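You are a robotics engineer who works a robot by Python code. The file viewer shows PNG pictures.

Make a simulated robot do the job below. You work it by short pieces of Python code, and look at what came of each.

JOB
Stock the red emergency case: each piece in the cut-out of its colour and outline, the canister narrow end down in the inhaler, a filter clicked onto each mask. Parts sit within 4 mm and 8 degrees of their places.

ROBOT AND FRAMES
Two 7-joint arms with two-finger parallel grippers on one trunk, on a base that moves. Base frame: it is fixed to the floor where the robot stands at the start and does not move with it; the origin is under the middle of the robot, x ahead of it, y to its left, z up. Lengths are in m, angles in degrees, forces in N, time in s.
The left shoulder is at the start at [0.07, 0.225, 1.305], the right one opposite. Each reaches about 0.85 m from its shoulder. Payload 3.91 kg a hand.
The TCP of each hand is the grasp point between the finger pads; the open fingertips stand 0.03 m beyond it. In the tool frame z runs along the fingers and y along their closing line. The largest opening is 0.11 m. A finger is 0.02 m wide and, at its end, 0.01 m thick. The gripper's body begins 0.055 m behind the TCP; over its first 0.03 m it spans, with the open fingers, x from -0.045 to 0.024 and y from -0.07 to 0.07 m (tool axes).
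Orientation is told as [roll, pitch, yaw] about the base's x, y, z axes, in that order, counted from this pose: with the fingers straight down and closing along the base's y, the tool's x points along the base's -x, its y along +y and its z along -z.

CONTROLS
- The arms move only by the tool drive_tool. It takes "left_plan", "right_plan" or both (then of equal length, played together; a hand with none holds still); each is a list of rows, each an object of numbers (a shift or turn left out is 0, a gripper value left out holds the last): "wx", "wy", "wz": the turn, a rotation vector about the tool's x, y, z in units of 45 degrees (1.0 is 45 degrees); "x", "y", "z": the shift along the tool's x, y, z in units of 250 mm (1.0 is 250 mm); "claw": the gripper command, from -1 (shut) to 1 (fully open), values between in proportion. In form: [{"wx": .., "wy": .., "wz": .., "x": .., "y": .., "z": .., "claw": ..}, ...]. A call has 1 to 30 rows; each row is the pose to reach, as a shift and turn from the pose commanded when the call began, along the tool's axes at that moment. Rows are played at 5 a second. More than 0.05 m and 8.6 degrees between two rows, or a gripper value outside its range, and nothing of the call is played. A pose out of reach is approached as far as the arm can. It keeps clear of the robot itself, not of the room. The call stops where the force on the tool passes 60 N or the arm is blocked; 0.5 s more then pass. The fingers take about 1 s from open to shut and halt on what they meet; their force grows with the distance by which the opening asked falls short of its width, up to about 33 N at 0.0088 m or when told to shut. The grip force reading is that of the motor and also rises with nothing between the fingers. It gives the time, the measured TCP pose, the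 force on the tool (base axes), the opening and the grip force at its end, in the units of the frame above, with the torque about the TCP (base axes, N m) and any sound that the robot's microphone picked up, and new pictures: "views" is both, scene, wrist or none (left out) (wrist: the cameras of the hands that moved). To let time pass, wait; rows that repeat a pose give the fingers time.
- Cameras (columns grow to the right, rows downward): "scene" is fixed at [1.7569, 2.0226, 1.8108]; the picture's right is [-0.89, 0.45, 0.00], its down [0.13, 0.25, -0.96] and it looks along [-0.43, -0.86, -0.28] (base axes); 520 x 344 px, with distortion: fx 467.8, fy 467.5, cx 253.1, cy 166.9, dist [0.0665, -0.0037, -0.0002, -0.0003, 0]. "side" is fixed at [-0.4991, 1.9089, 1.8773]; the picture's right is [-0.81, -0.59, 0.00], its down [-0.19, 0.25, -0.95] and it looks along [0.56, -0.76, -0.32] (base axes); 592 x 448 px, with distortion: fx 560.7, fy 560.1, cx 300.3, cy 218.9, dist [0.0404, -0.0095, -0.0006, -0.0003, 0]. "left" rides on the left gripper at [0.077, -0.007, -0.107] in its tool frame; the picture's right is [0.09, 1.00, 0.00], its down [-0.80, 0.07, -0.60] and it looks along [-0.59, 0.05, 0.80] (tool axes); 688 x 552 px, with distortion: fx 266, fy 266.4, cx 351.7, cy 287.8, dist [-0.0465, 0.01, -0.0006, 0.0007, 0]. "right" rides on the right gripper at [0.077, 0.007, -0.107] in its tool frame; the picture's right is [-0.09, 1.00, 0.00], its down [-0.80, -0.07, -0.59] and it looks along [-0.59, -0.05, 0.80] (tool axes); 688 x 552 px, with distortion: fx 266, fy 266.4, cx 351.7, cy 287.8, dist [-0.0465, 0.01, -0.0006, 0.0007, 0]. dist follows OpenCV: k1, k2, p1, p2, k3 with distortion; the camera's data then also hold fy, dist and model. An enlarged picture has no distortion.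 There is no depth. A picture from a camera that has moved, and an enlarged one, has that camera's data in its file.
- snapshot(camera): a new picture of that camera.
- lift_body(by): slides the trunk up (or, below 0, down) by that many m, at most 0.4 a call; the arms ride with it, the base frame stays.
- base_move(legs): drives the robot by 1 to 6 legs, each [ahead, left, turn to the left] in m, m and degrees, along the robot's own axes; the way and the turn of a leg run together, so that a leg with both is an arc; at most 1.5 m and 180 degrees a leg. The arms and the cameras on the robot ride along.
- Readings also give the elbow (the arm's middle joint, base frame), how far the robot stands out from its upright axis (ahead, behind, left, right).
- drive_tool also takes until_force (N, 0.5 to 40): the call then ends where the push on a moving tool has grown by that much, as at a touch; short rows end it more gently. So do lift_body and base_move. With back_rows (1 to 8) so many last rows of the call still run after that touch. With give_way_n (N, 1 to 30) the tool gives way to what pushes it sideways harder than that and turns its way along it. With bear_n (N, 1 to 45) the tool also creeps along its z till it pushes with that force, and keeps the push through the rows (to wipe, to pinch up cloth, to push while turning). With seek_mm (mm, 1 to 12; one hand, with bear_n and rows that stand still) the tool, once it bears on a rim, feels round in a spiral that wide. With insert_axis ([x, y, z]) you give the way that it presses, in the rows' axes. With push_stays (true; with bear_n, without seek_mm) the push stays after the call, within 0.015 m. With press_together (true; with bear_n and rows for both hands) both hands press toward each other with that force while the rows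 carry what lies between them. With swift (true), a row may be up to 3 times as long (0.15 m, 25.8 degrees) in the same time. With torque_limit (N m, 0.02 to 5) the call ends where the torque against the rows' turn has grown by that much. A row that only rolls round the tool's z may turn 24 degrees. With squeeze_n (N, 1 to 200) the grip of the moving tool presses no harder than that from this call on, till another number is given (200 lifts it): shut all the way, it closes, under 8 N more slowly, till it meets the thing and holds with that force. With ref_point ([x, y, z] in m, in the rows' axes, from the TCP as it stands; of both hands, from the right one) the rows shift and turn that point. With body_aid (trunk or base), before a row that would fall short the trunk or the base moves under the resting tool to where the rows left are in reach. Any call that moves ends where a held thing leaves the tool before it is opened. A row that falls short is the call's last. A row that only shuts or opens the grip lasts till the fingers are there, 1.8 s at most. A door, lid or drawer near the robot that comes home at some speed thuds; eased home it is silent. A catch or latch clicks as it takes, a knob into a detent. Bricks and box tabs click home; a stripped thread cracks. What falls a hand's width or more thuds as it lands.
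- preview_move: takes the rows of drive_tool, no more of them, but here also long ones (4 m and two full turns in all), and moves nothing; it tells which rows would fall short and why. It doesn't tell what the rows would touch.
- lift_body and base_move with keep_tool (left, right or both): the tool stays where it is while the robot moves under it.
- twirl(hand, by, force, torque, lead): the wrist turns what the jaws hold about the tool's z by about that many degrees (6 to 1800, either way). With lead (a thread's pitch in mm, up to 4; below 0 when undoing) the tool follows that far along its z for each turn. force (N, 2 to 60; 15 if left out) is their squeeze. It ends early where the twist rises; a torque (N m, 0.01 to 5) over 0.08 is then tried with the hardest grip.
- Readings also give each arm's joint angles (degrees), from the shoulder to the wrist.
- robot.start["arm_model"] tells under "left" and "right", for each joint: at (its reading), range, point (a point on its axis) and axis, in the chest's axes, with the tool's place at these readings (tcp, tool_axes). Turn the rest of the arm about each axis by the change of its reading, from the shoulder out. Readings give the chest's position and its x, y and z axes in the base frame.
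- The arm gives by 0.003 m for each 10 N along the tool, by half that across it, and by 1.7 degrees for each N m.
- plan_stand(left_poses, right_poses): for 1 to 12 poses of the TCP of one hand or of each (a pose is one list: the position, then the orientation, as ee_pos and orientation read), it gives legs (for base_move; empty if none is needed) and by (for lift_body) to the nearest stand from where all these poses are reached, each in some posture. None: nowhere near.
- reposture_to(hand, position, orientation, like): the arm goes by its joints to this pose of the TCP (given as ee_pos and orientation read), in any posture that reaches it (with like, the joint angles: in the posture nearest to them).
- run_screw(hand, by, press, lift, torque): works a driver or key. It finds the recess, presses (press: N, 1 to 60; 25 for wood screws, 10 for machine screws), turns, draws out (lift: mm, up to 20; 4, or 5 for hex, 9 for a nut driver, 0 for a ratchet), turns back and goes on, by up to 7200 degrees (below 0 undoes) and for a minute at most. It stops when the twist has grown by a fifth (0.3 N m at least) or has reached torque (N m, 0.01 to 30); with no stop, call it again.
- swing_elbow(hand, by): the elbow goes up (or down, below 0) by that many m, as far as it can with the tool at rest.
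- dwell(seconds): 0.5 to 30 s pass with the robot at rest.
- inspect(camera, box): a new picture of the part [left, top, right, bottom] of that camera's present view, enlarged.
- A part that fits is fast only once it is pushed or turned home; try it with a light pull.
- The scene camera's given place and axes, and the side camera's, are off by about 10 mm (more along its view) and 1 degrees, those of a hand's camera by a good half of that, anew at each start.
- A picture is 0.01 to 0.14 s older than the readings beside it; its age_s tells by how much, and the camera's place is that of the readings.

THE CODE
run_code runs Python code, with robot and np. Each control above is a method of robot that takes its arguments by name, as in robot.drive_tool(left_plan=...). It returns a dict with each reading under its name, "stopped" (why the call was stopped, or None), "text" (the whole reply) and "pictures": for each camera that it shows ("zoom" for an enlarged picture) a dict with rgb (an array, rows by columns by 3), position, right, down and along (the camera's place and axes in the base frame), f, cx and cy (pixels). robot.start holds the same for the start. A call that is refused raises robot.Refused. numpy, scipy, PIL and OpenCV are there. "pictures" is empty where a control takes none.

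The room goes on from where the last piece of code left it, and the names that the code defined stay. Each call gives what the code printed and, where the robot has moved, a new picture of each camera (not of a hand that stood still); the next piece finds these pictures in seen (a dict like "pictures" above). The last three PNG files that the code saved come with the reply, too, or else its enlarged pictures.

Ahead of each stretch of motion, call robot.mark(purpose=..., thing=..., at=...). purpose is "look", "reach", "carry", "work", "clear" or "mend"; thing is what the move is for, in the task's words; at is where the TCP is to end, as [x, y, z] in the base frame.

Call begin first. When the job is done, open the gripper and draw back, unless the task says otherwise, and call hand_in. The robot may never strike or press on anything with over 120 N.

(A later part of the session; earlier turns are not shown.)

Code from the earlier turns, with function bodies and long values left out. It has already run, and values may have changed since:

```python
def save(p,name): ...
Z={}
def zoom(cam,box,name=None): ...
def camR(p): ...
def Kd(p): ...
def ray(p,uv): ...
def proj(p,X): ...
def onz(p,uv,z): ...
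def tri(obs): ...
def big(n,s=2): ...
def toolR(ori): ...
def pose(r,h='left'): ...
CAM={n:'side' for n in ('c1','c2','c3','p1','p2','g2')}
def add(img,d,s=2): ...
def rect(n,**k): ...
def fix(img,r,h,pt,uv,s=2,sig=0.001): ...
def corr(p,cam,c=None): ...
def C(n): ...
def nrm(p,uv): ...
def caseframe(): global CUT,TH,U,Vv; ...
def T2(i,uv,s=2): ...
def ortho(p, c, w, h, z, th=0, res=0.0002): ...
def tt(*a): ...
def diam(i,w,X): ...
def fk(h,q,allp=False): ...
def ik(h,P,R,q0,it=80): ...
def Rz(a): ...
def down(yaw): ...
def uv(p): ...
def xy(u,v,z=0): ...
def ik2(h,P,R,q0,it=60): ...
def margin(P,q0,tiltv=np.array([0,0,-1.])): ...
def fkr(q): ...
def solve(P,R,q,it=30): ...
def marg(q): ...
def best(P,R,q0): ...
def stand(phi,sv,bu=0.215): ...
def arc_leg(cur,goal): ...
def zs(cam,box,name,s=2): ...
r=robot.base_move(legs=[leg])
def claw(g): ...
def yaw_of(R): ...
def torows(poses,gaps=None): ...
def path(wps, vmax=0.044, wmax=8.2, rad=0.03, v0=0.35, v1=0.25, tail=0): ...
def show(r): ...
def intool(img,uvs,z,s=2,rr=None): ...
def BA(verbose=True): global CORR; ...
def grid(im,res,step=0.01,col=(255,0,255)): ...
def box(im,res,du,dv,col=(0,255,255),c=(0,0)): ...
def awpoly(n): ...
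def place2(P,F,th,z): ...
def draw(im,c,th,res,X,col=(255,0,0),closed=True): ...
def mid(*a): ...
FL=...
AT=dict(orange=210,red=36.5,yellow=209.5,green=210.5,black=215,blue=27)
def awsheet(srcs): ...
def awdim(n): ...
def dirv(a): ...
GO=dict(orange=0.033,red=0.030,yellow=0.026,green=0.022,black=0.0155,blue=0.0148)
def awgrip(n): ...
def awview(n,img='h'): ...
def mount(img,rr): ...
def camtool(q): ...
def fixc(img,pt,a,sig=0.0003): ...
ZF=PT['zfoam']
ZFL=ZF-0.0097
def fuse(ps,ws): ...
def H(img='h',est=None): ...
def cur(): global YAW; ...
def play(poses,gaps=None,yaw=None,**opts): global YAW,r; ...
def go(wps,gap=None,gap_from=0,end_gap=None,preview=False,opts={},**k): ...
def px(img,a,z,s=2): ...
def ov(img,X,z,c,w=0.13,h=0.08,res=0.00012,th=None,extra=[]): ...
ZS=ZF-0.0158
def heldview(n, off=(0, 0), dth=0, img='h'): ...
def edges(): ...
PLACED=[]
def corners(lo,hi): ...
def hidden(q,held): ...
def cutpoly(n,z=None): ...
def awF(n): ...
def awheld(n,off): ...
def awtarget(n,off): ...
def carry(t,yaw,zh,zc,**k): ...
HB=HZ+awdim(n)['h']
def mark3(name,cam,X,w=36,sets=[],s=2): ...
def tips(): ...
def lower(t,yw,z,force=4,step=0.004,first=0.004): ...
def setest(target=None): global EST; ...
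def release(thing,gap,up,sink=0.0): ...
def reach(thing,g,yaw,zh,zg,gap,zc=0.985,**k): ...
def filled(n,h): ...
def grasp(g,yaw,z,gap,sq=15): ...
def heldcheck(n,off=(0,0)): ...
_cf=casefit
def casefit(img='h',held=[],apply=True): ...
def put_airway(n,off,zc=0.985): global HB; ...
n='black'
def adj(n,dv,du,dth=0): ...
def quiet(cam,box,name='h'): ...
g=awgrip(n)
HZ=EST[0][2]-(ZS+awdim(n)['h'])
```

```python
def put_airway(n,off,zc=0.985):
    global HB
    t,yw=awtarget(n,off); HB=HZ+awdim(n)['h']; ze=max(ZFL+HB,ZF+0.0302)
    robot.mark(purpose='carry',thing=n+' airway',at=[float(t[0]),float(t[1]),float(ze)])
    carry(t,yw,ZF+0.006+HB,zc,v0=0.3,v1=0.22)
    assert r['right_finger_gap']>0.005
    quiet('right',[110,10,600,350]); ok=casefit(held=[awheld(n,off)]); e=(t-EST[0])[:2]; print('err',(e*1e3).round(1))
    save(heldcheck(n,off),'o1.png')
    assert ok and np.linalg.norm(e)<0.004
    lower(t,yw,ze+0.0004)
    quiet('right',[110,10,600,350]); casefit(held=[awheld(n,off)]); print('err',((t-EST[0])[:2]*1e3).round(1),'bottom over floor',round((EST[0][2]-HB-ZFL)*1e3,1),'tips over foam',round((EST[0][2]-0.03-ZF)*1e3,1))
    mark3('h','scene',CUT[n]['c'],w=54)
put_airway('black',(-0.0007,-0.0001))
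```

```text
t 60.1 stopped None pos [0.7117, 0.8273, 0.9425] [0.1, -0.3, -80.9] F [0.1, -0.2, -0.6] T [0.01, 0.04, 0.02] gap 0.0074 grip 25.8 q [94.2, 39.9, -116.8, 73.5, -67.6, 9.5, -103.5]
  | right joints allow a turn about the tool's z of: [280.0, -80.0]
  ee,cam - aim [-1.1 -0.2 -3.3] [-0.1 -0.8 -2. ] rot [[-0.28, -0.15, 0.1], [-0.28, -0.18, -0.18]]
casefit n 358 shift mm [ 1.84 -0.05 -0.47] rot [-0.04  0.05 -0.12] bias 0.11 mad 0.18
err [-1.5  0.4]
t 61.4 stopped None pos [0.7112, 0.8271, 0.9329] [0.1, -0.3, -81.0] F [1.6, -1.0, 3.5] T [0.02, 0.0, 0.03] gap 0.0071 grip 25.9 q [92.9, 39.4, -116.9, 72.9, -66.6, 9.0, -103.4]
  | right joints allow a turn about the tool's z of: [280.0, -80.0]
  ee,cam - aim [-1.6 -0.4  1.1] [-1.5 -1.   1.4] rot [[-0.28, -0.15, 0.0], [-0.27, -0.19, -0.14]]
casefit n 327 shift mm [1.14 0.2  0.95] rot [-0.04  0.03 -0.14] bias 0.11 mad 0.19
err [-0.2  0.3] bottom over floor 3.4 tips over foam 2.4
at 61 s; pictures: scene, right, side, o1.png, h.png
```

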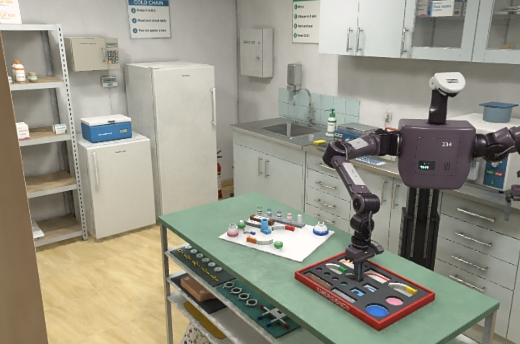

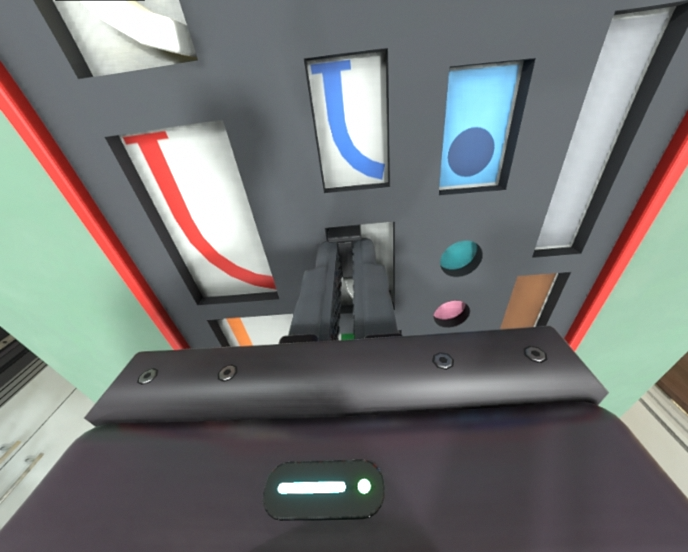

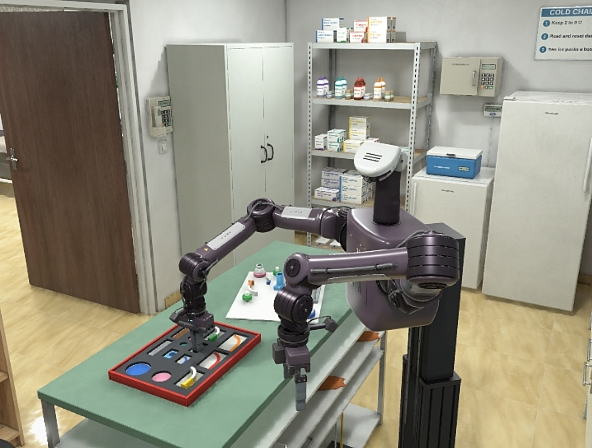

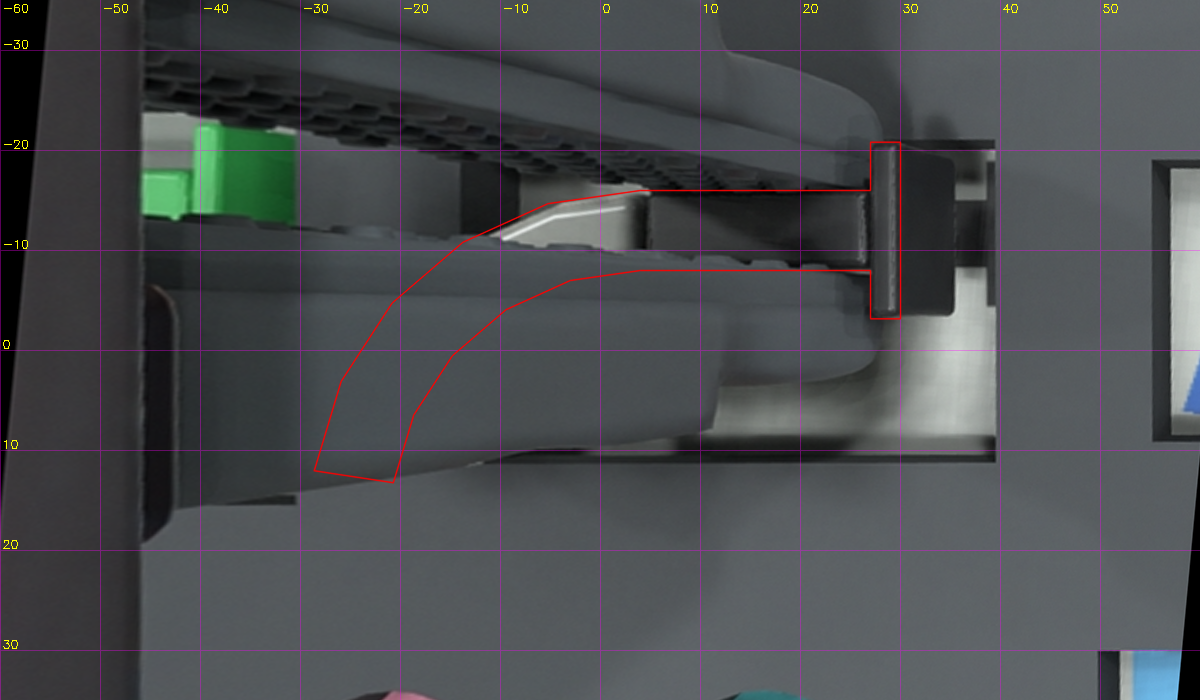

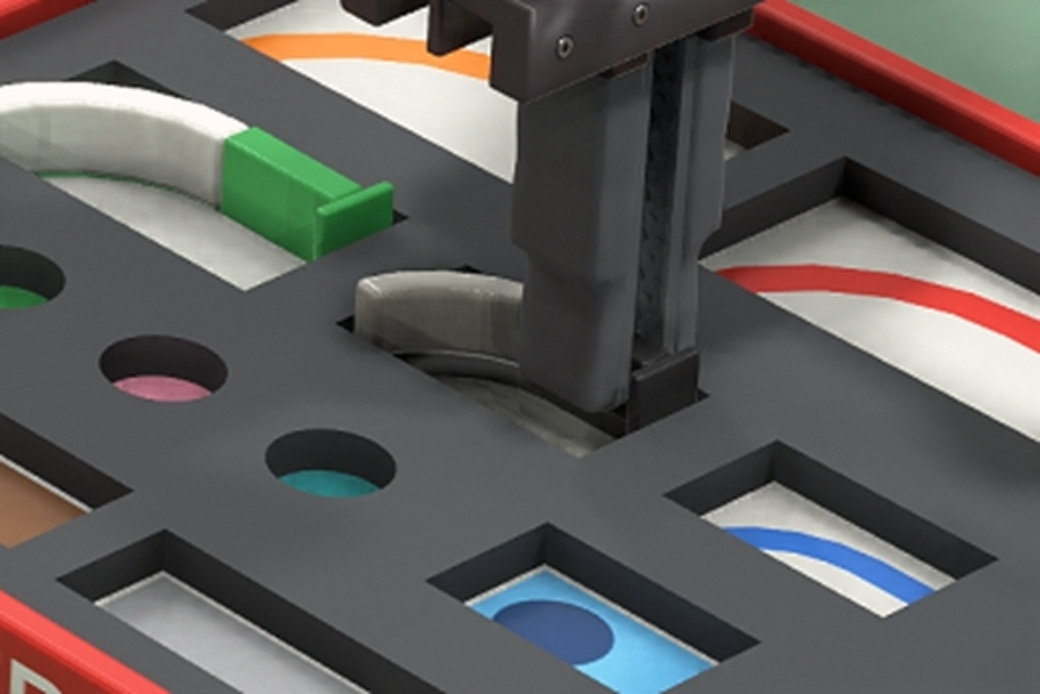

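```python
def release(thing,gap,up,sink=0.0):
    p,R,y=cur(); p=p-[0,0,sink]; e=p+[0,0,up]
    robot.mark(purpose='clear',thing=thing,at=[float(a) for a in e])
    poses=([(p,R)] if sink>0 else [])+[(p,R),(p,R)]+[(p+np.array([0,0,up*a]),R) for a in(0.12,0.4,0.75,1)]
    gaps=([None] if sink>0 else [])+[gap]*6
    return play(poses,gaps,y,squeeze_n=200)
release('black airway',0.017,0.035,sink=-0.0012); filled('black',0.016)
mark3('s','scene',CUT['black']['c'],w=50)
n='orange'; g=awgrip(n)
reach('orange airway',g,AT[n]-450,0.958,ZS+0.043,0.024)
quiet('right',[250,110,470,350]); save(awview(n),'o1.png')
```

```text
t 63.1 stopped None pos [0.7112, 0.8278, 0.967] [0.3, 0.0, -81.1] F [1.0, -0.4, 0.8] T [0.01, 0.01, 0.0] gap 0.0171 grip 0.1 q [96.8, 41.5, -115.6, 76.1, -70.2, 9.4, -102.9]
  | right joints allow a turn about the tool's z of: [280.0, -80.0]
  ee,cam - aim [-1.8  0.6 -2.7] [-1.  -0.2 -1.3] rot [[0.26, -0.22, 0.09], [0.39, -0.36, 0.08]]
t 68.9 stopped None pos [0.9024, 0.3599, 0.9559] [0.2, -0.2, 120.4] F [-0.4, -0.1, -0.5] T [-0.03, -0.01, 0.0] gap 0.0243 grip 0.1 q [88.8, 79.3, -115.7, 39.6, -72.0, 20.4, -16.1]
  | right joints allow a turn about the tool's z of: [190.0, -160.0]
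  ee,cam - aim [ 1.1  1.2 -0.6] [ 1.5 -0.5 -2.1] rot [[0.07, 0.27, 0.4], [0.13, 0.22, 0.21]]
at 69 s; pictures: scene, right, side, s.png, o1.png
```

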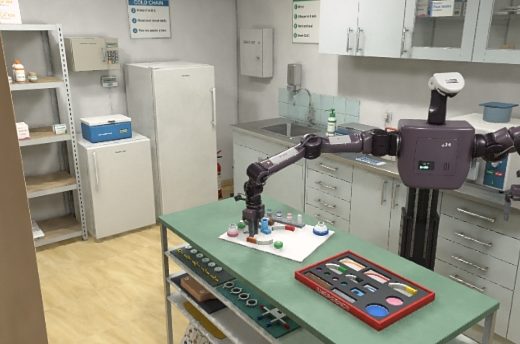

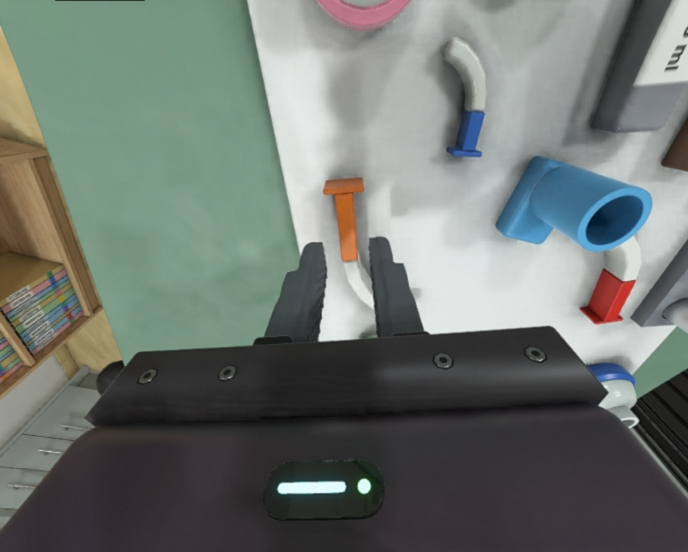

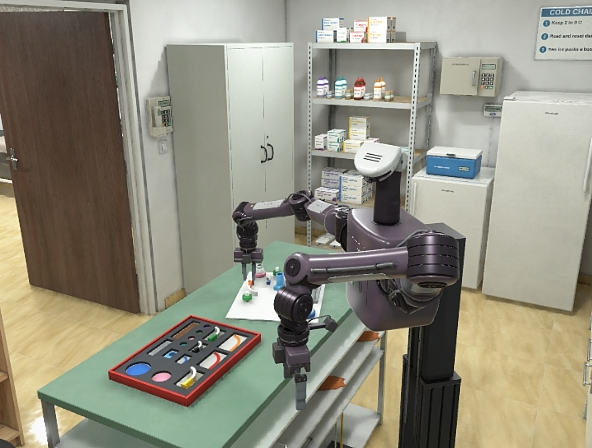

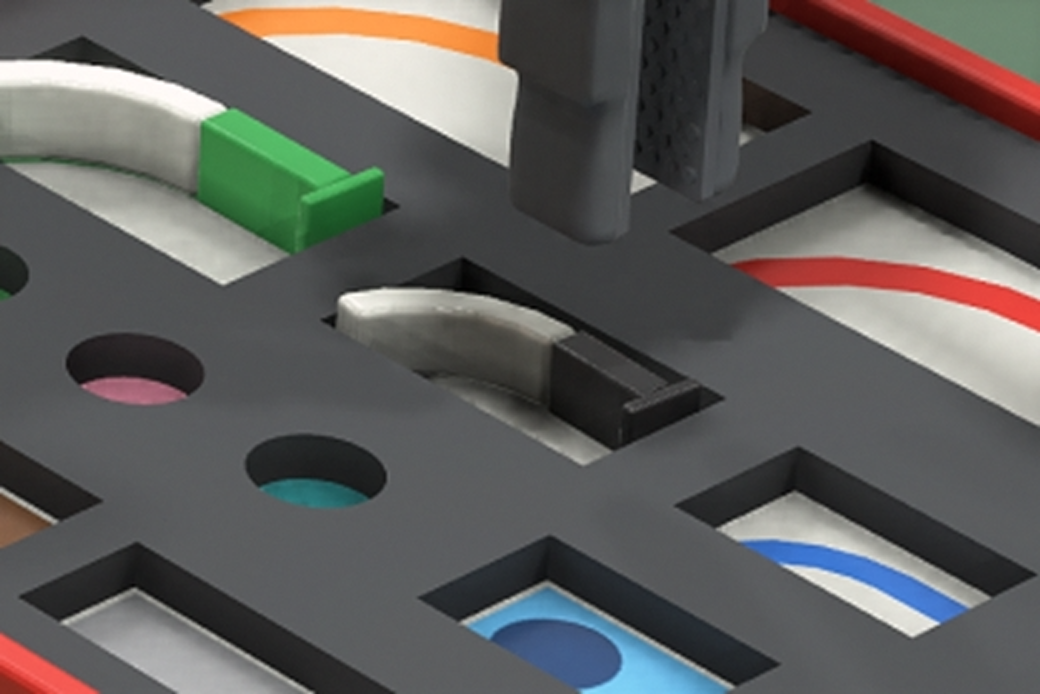

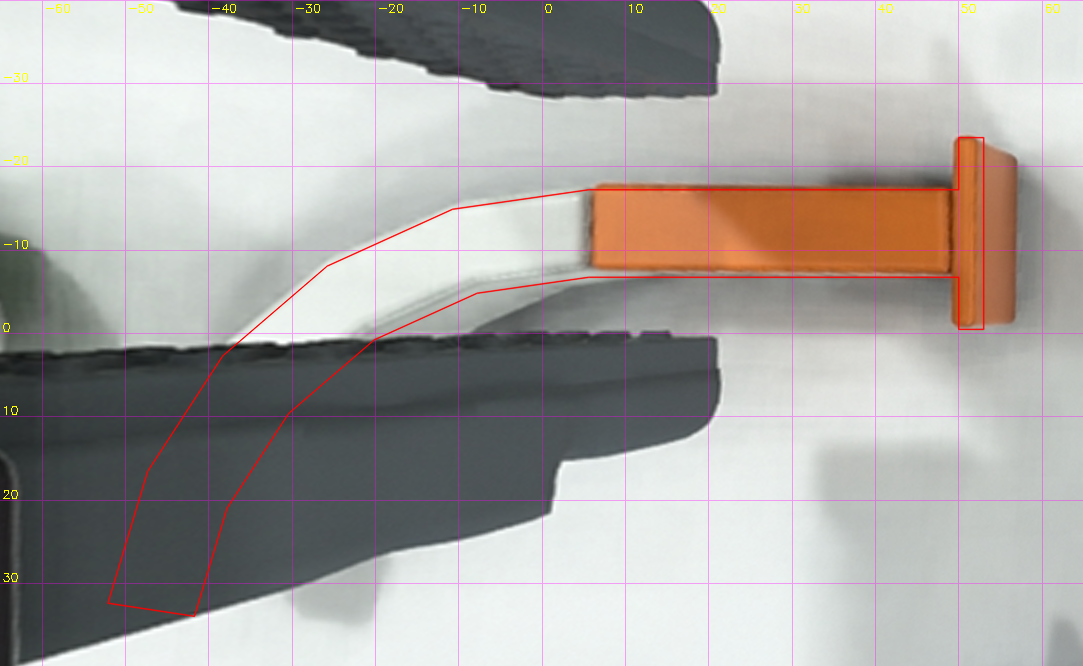

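```python
adj(n,-0.6,-0.2,-0.8)
g=awgrip(n); grasp(g,AT[n]-450,ZS+0.0435,0.024)
HZ=EST[0][2]-(ZS+awdim(n)['h']); print(HZ); save(heldcheck(n),'o1.png')
```

```text
t 71.6 stopped None pos [0.9015, 0.3601, 0.928] [0.1, -0.3, 119.2] F [1.1, -0.6, 0.0] T [-0.04, -0.07, 0.01] gap 0.0095 grip 17.8 q [82.3, 77.8, -115.4, 39.2, -66.5, 24.0, -11.9]
  | right_mean force: [0.11, 0.13, 0.41] / right joints allow a turn about the tool's z of: [200.0, -170.0]
  ee,cam - aim [-0.   0.5 -0.9] [-0.1 -0.1 -0.4] rot [[0.21, 0.23, 0.0], [0.24, 0.19, 0.11]]
0.02129616388421296
at 72 s; pictures: scene, right, side, h.png, o1.png
```

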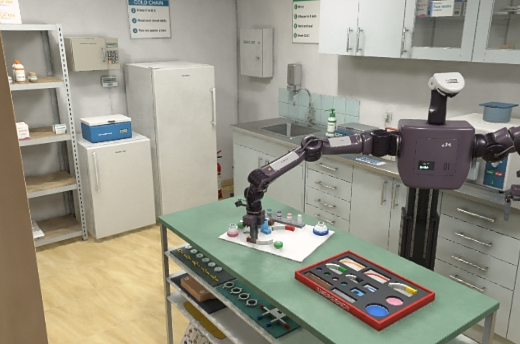

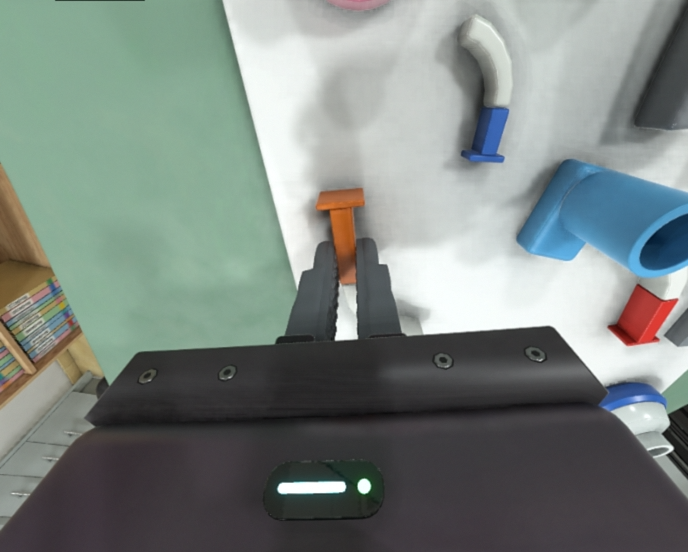

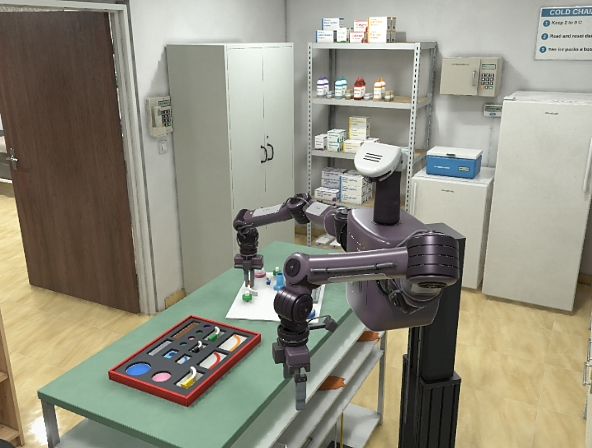

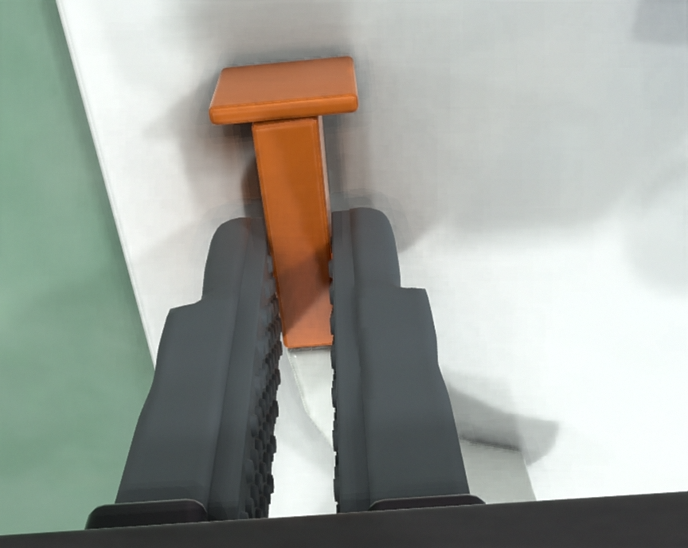

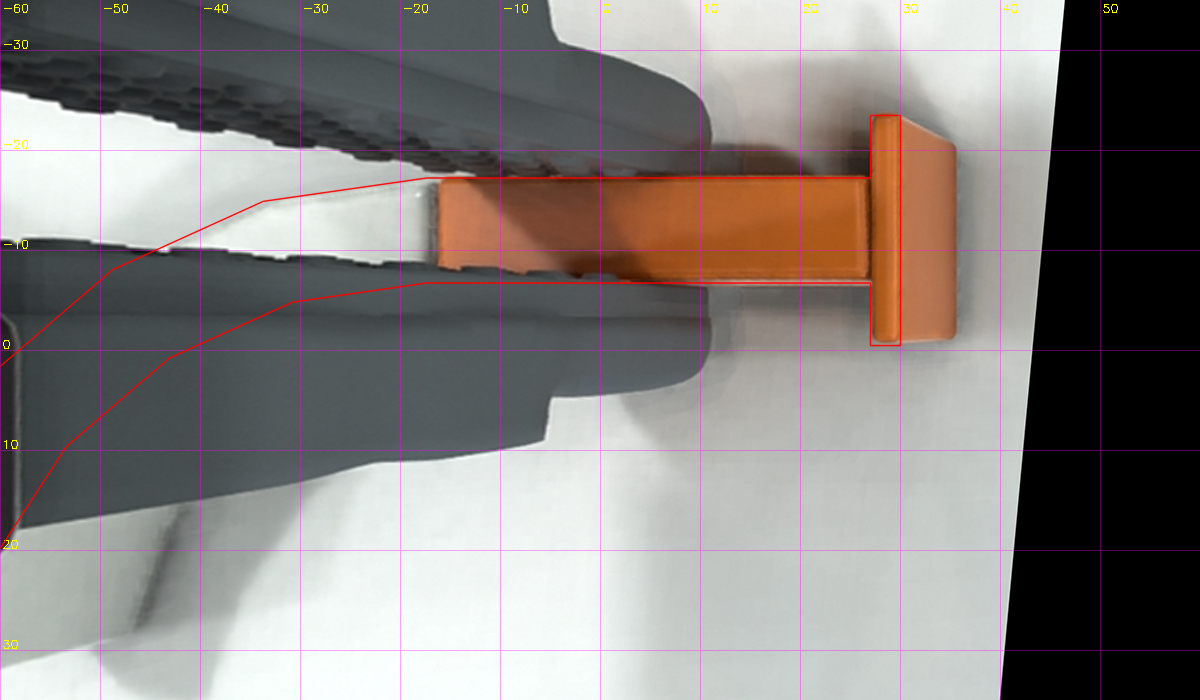

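```python
def put_airway(n,off,zc=0.985):
    global HB
    t,yw=awtarget(n,off); HB=HZ+awdim(n)['h']; ze=max(ZFL+HB,ZF+0.0326)
    robot.mark(purpose='carry',thing=n+' airway',at=[float(t[0]),float(t[1]),float(ze)])
    carry(t,yw,ZF+0.008+HB,zc,v0=0.3,v1=0.22)
    assert r['right_finger_gap']>0.005
    quiet('right',[110,10,600,350]); ok=casefit(held=[awheld(n,off)]); e=(t-EST[0])[:2]; print('err',(e*1e3).round(1))
    save(heldcheck(n,off),'o1.png')
    assert ok and np.linalg.norm(e)<0.004
    lower(t,yw,ze+0.0003)
    quiet('right',[110,10,600,350]); casefit(held=[awheld(n,off)]); print('err',((t-EST[0])[:2]*1e3).round(1),'bottom over floor',round((EST[0][2]-HB-ZFL)*1e3,1),'tips over foam',round((EST[0][2]-0.03-ZF)*1e3,1))
    mark3('h','scene',CUT[n]['c'],w=54)
put_airway('orange',(-0.0001,-0.0001),zc=0.998)
```

```text
t 76.9 stopped None pos [0.6355, 0.7404, 0.9514] [-0.3, 0.0, -81.1] F [-0.3, 0.3, 0.3] T [-0.01, 0.01, 0.0] gap 0.0095 grip 17.6 q [98.0, 58.5, -116.7, 105.2, -69.6, -1.0, -92.7]
  | right joints allow a turn about the tool's z of: [270.0, -80.0]
  ee,cam - aim [-1.4  2.7 -0.9] [-2.3  1.3 -1. ] rot [[-0.05, 0.3, -0.1], [-0.09, 0.3, -0.17]]
casefit n 131 shift mm [ 1.03  0.27 -1.51] rot [-0.03 -0.18 -0.04] bias 0.01 mad 0.09
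err [ 0.2 -1.4]
t 79.1 stopped None pos [0.6356, 0.7366, 0.9333] [-0.3, 0.0, -81.1] F [0.1, 0.0, -0.4] T [0.02, 0.0, -0.02] gap 0.0095 grip 18.2 q [96.0, 58.3, -117.3, 104.2, -67.6, -2.2, -93.5]
  | right joints allow a turn about the tool's z of: [270.0, -80.0]
  ee,cam - aim [-1.3 -1.1 -1.6] [ 0.  -1.4 -0.5] rot [[-0.05, 0.3, -0.1], [-0.15, 0.19, -0.16]]
casefit n 104 shift mm [ 1.07 -0.54  0.06] rot [-0.   -0.01 -0.09] bias 0.07 mad 0.03
err [-0.8  1.4] bottom over floor -0.2 tips over foam 3.2
at 79 s; pictures: scene, right, side, o1.png, h.png
```

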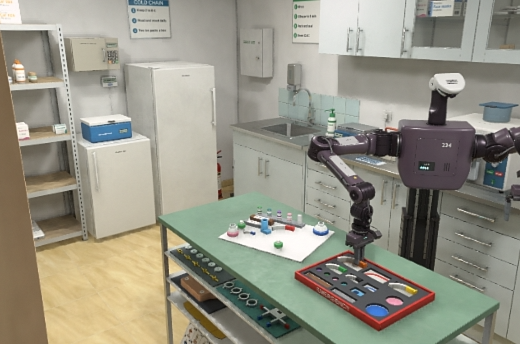

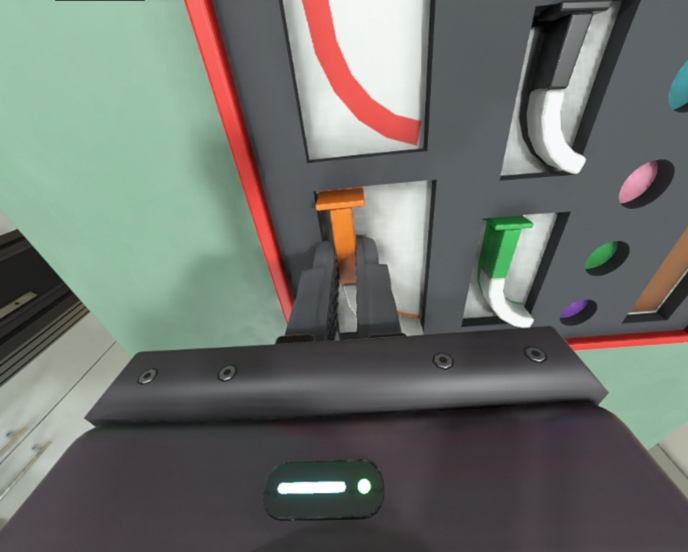

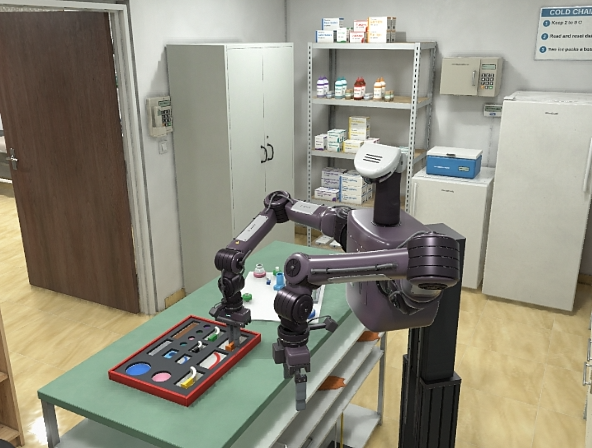

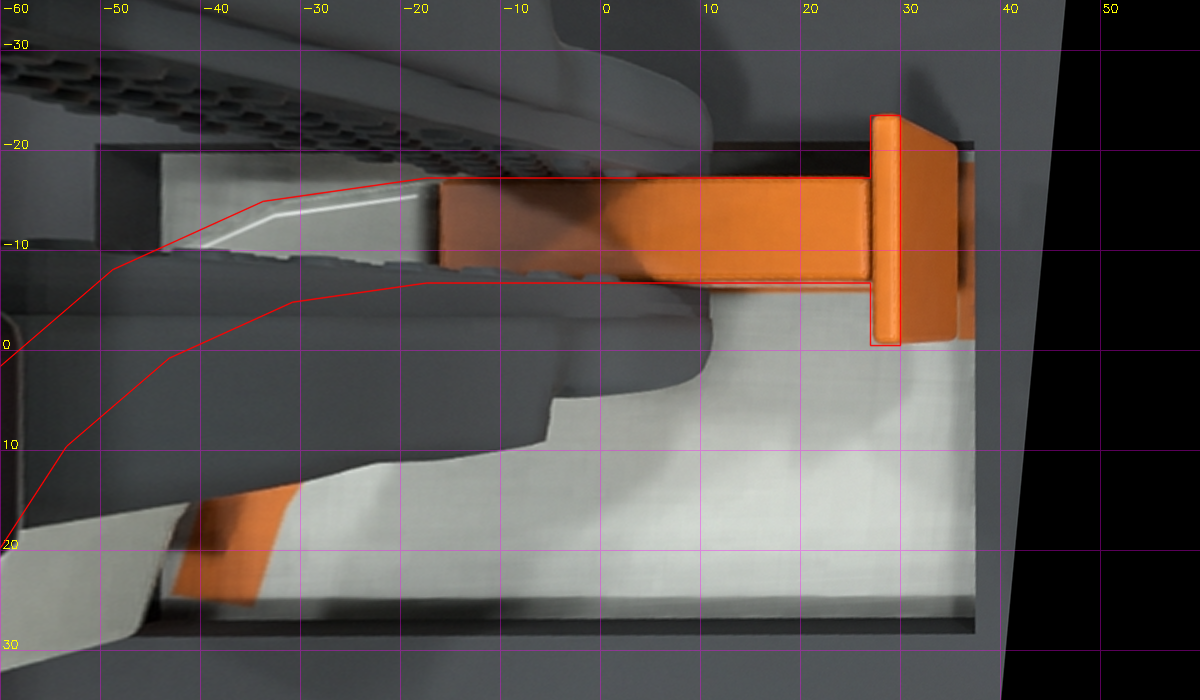

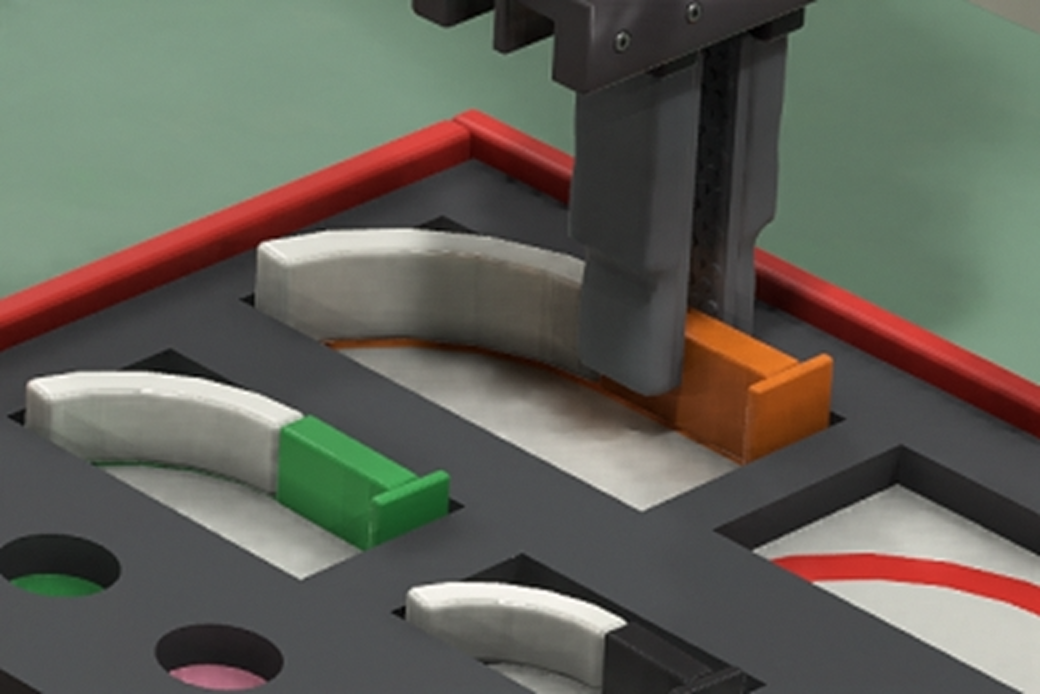

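```python
release('orange airway',0.02,0.035,sink=0.0006); filled('orange',0.022)
mark3('s','scene',CUT['orange']['c'],w=50)
n='red'; g=awgrip(n)
reach('red airway',g,AT[n]-270,0.957,ZS+0.043,0.024,zc=0.99)
quiet('right',[230,90,470,350]); save(awview(n),'o1.png')
```

```text
t 81.1 stopped None pos [0.6354, 0.7373, 0.9695] [0.0, -0.2, -80.7] F [-0.7, 0.0, 0.2] T [-0.02, -0.02, 0.01] gap 0.0192 grip 0.0 q [99.8, 59.7, -115.1, 106.7, -72.8, -0.1, -92.7]
  | right joints allow a turn about the tool's z of: [260.0, -80.0]
  ee,cam - aim [-2.3  1.   0.7] [-1.7  1.3  2. ] rot [[-0.13, -0.16, 0.47], [-0.17, -0.2, 0.25]]
t 86.7 stopped None pos [0.6986, 0.3139, 0.9536] [-0.2, 0.0, 126.7] F [0.4, -0.2, -0.2] T [-0.01, 0.04, 0.02] gap 0.0234 grip 0.1 q [68.6, 123.6, -98.7, 103.1, -61.2, 5.4, -6.0]
  | right joints allow a turn about the tool's z of: [180.0, -180.0]
  ee,cam - aim [ 0.9  2.3 -1.9] [ 1.8  0.6 -0.6] rot [[0.12, -0.16, 0.2], [0.09, -0.27, 0.2]]
at 87 s; pictures: scene, right, side, s.png, o1.png
```

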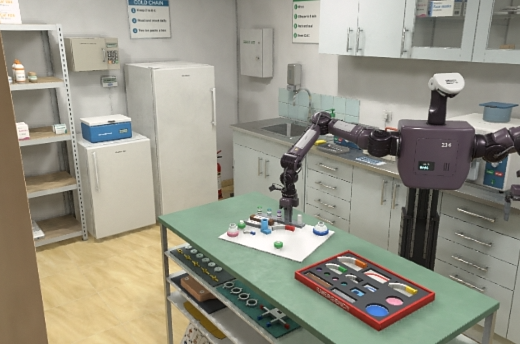

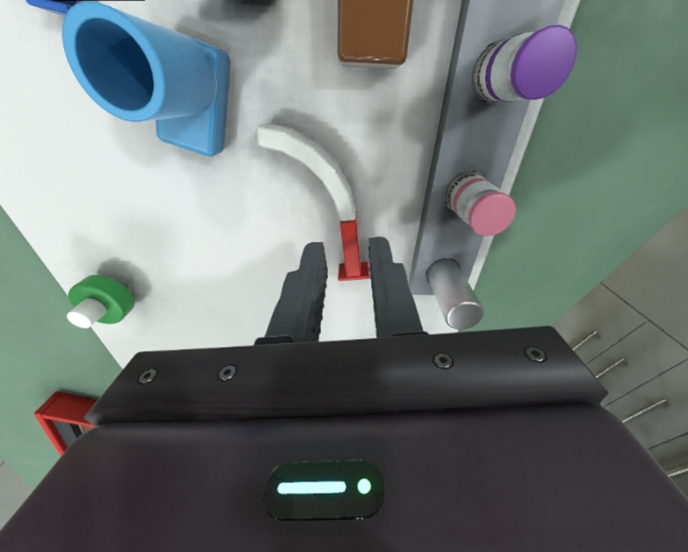

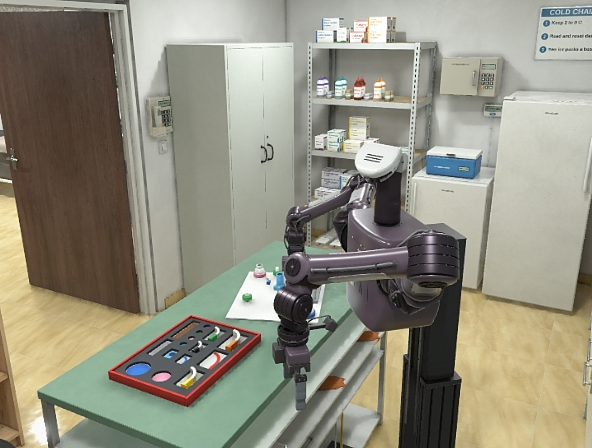

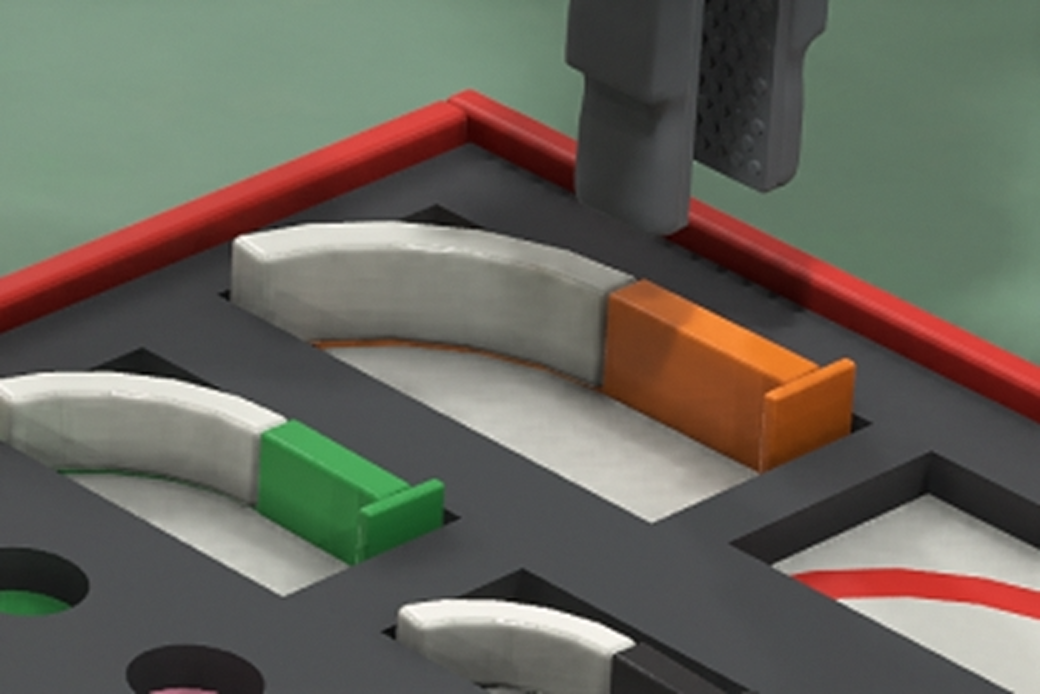

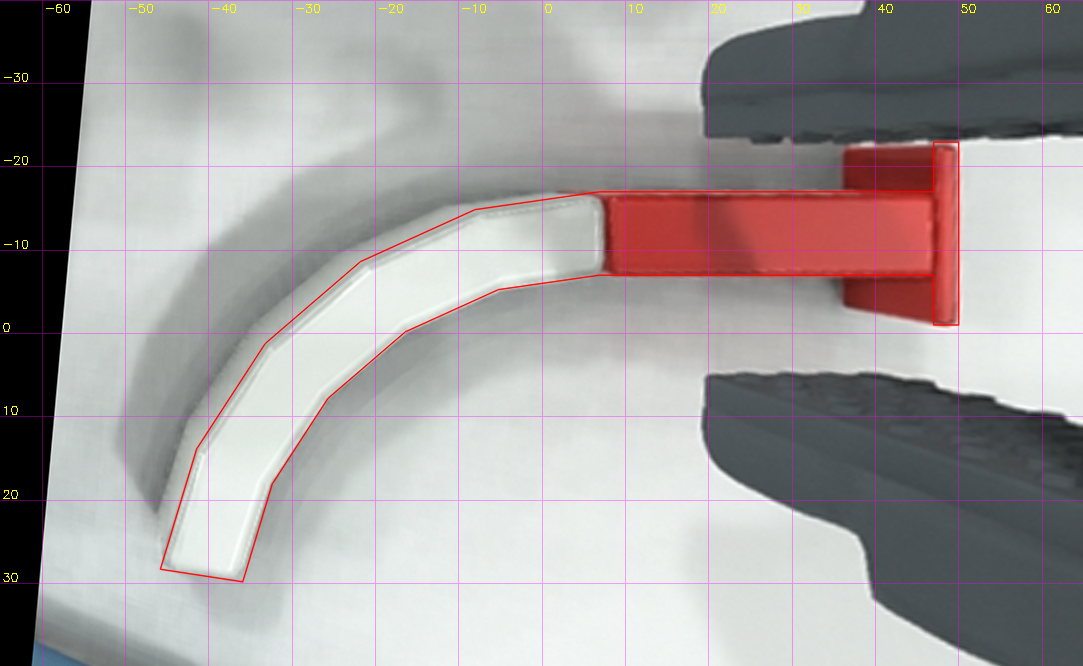

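```python
def heldcheck(n,off=(0,0)):
    quiet('right',[240,120,460,350])
    p,R,y=cur(); sgn=1 if n in('green','yellow','orange','black') else -1; th=y+90*sgn
    F=p+R@np.array([sgn*GO[n]+off[0],off[1],HZ]); c=F-dirv(th+90)*0.04+dirv(th)*0.012
    return ov('h',[place2(awpoly(n),F,th,F[2])],F[2],c,w=0.12,h=0.07,res=0.0001,th=th)
g=awgrip(n); grasp(g,AT[n]-270,ZS+0.0432,0.024)
HZ=EST[0][2]-(ZS+awdim(n)['h']); print(HZ); save(heldcheck(n),'o1.png')
```

```text
t 89.3 stopped None pos [0.6983, 0.3121, 0.9282] [0.1, -0.1, 126.7] F [0.0, 0.3, 0.4] T [-0.02, -0.02, -0.01] gap 0.0091 grip 19.7 q [68.5, 121.1, -103.1, 101.2, -56.9, 4.9, -5.7]
  | right_mean force: [0.01, 0.06, 0.2] / right joints allow a turn about the tool's z of: [190.0, -180.0]
  ee,cam - aim [ 0.6  0.5 -0.4] [0.7 0.2 0.5] rot [[0.02, 0.14, 0.2], [0.08, 0.17, 0.13]]
0.022810922808911838
at 89 s; pictures: scene, right, side, o1.png
```

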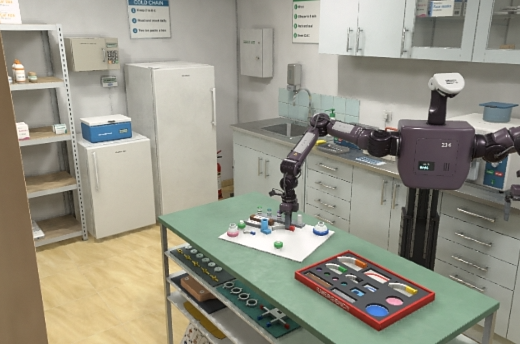

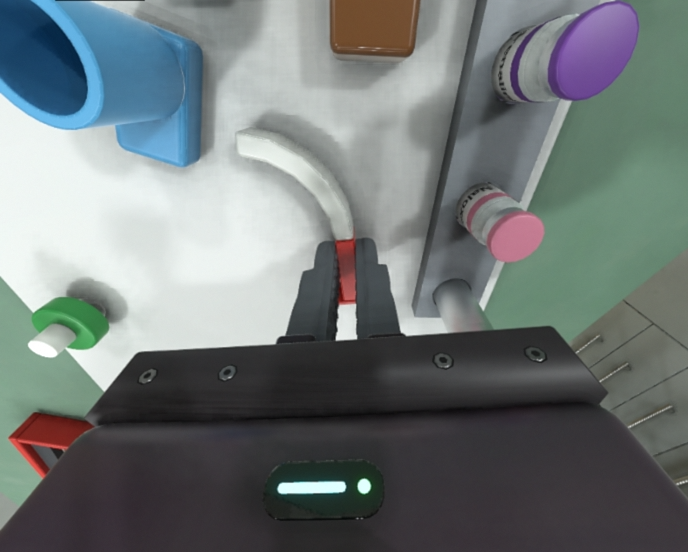

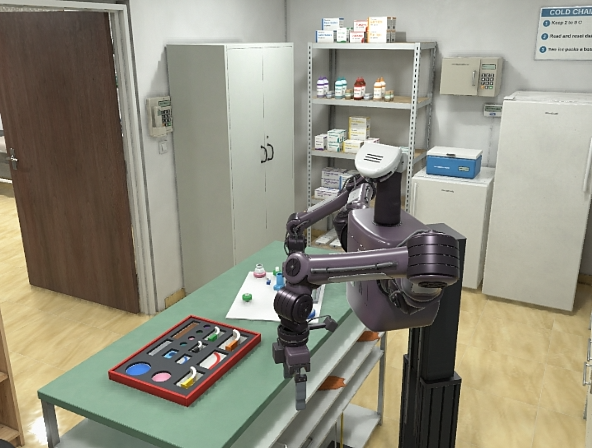

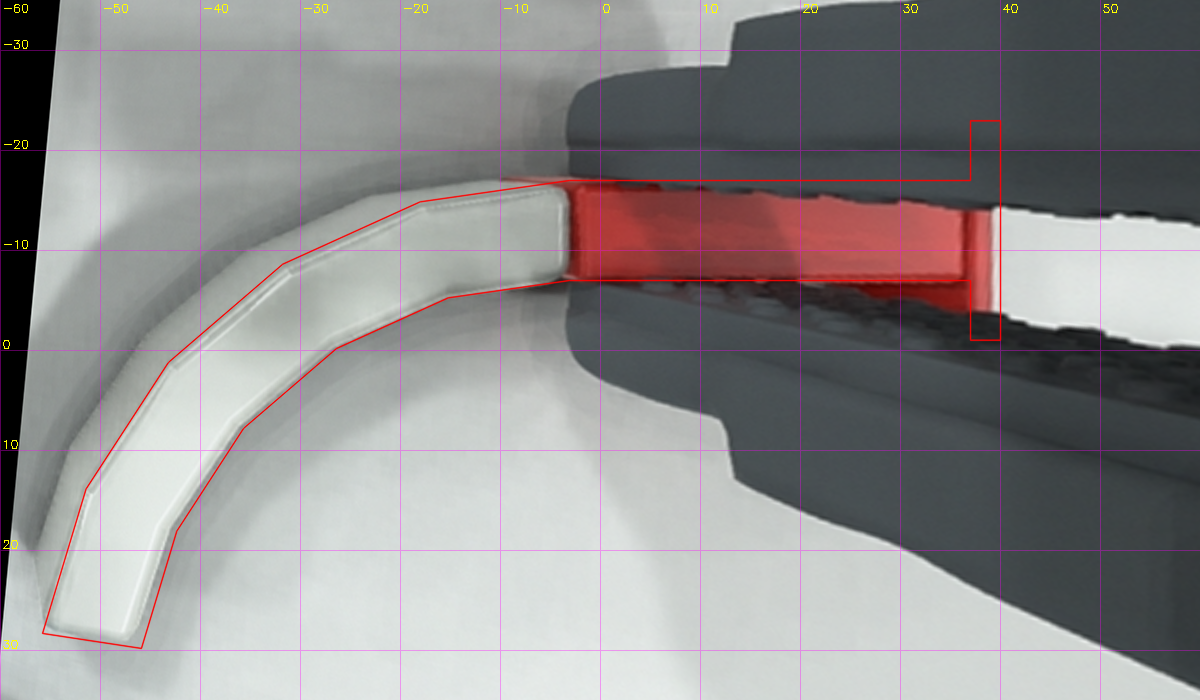

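```python
PLACED.clear()
def filled_aw(n):
    X=place2(awpoly(n),awF(n),9,ZFL+awdim(n)['h']+0.001)
    for idx in ([0,1,16,17],[2,3,14,15],[3,4,13,14],[4,5,12,13],[5,6,11,12],[6,7,10,11],[7,8,9,10]):
        A=X[idx]; PLACED.append(np.vstack([A,np.c_[A[:,:2],[ZF]*4]]))
for k in('green','yellow','black','orange'): filled_aw(k)
put_airway('red',(0.0005,0),zc=0.99)
```

```text
t 93.9 stopped None pos [0.6188, 0.85, 0.9507] [-0.2, -0.1, 98.9] F [0.3, 0.4, -0.3] T [-0.02, 0.03, -0.02] gap 0.0091 grip 19.2 q [96.2, 37.3, -115.5, 88.5, -68.1, 5.1, 92.9]
  | right joints allow a turn about the tool's z of: [80.0, -280.0]
  ee,cam - aim [ 1.2 -1.7 -1.8] [ 2.6 -2.3 -0.5] rot [[0.13, -0.18, -0.1], [0.23, -0.1, -0.13]]
casefit n 220 shift mm [ 1.88 -2.36 -0.12] rot [ 0.1  -0.01 -0.12] bias 0.16 mad 0.14
err [-3.2  3.6]
Traceback (most recent call last):
  File "code48", line 8, in <module>
    put_airway('red',(0.0005,0),zc=0.99)
    ~~~~~~~~~~^^^^^^^^^^^^^^^^^^^^^^^^^^
  File "code45", line 10, in put_airway
    assert ok and np.linalg.norm(e)<0.004
           ^^^^^^^^^^^^^^^^^^^^^^^^^^^^^^
AssertionError
at 94 s; pictures: scene, right, side, o1.png
```

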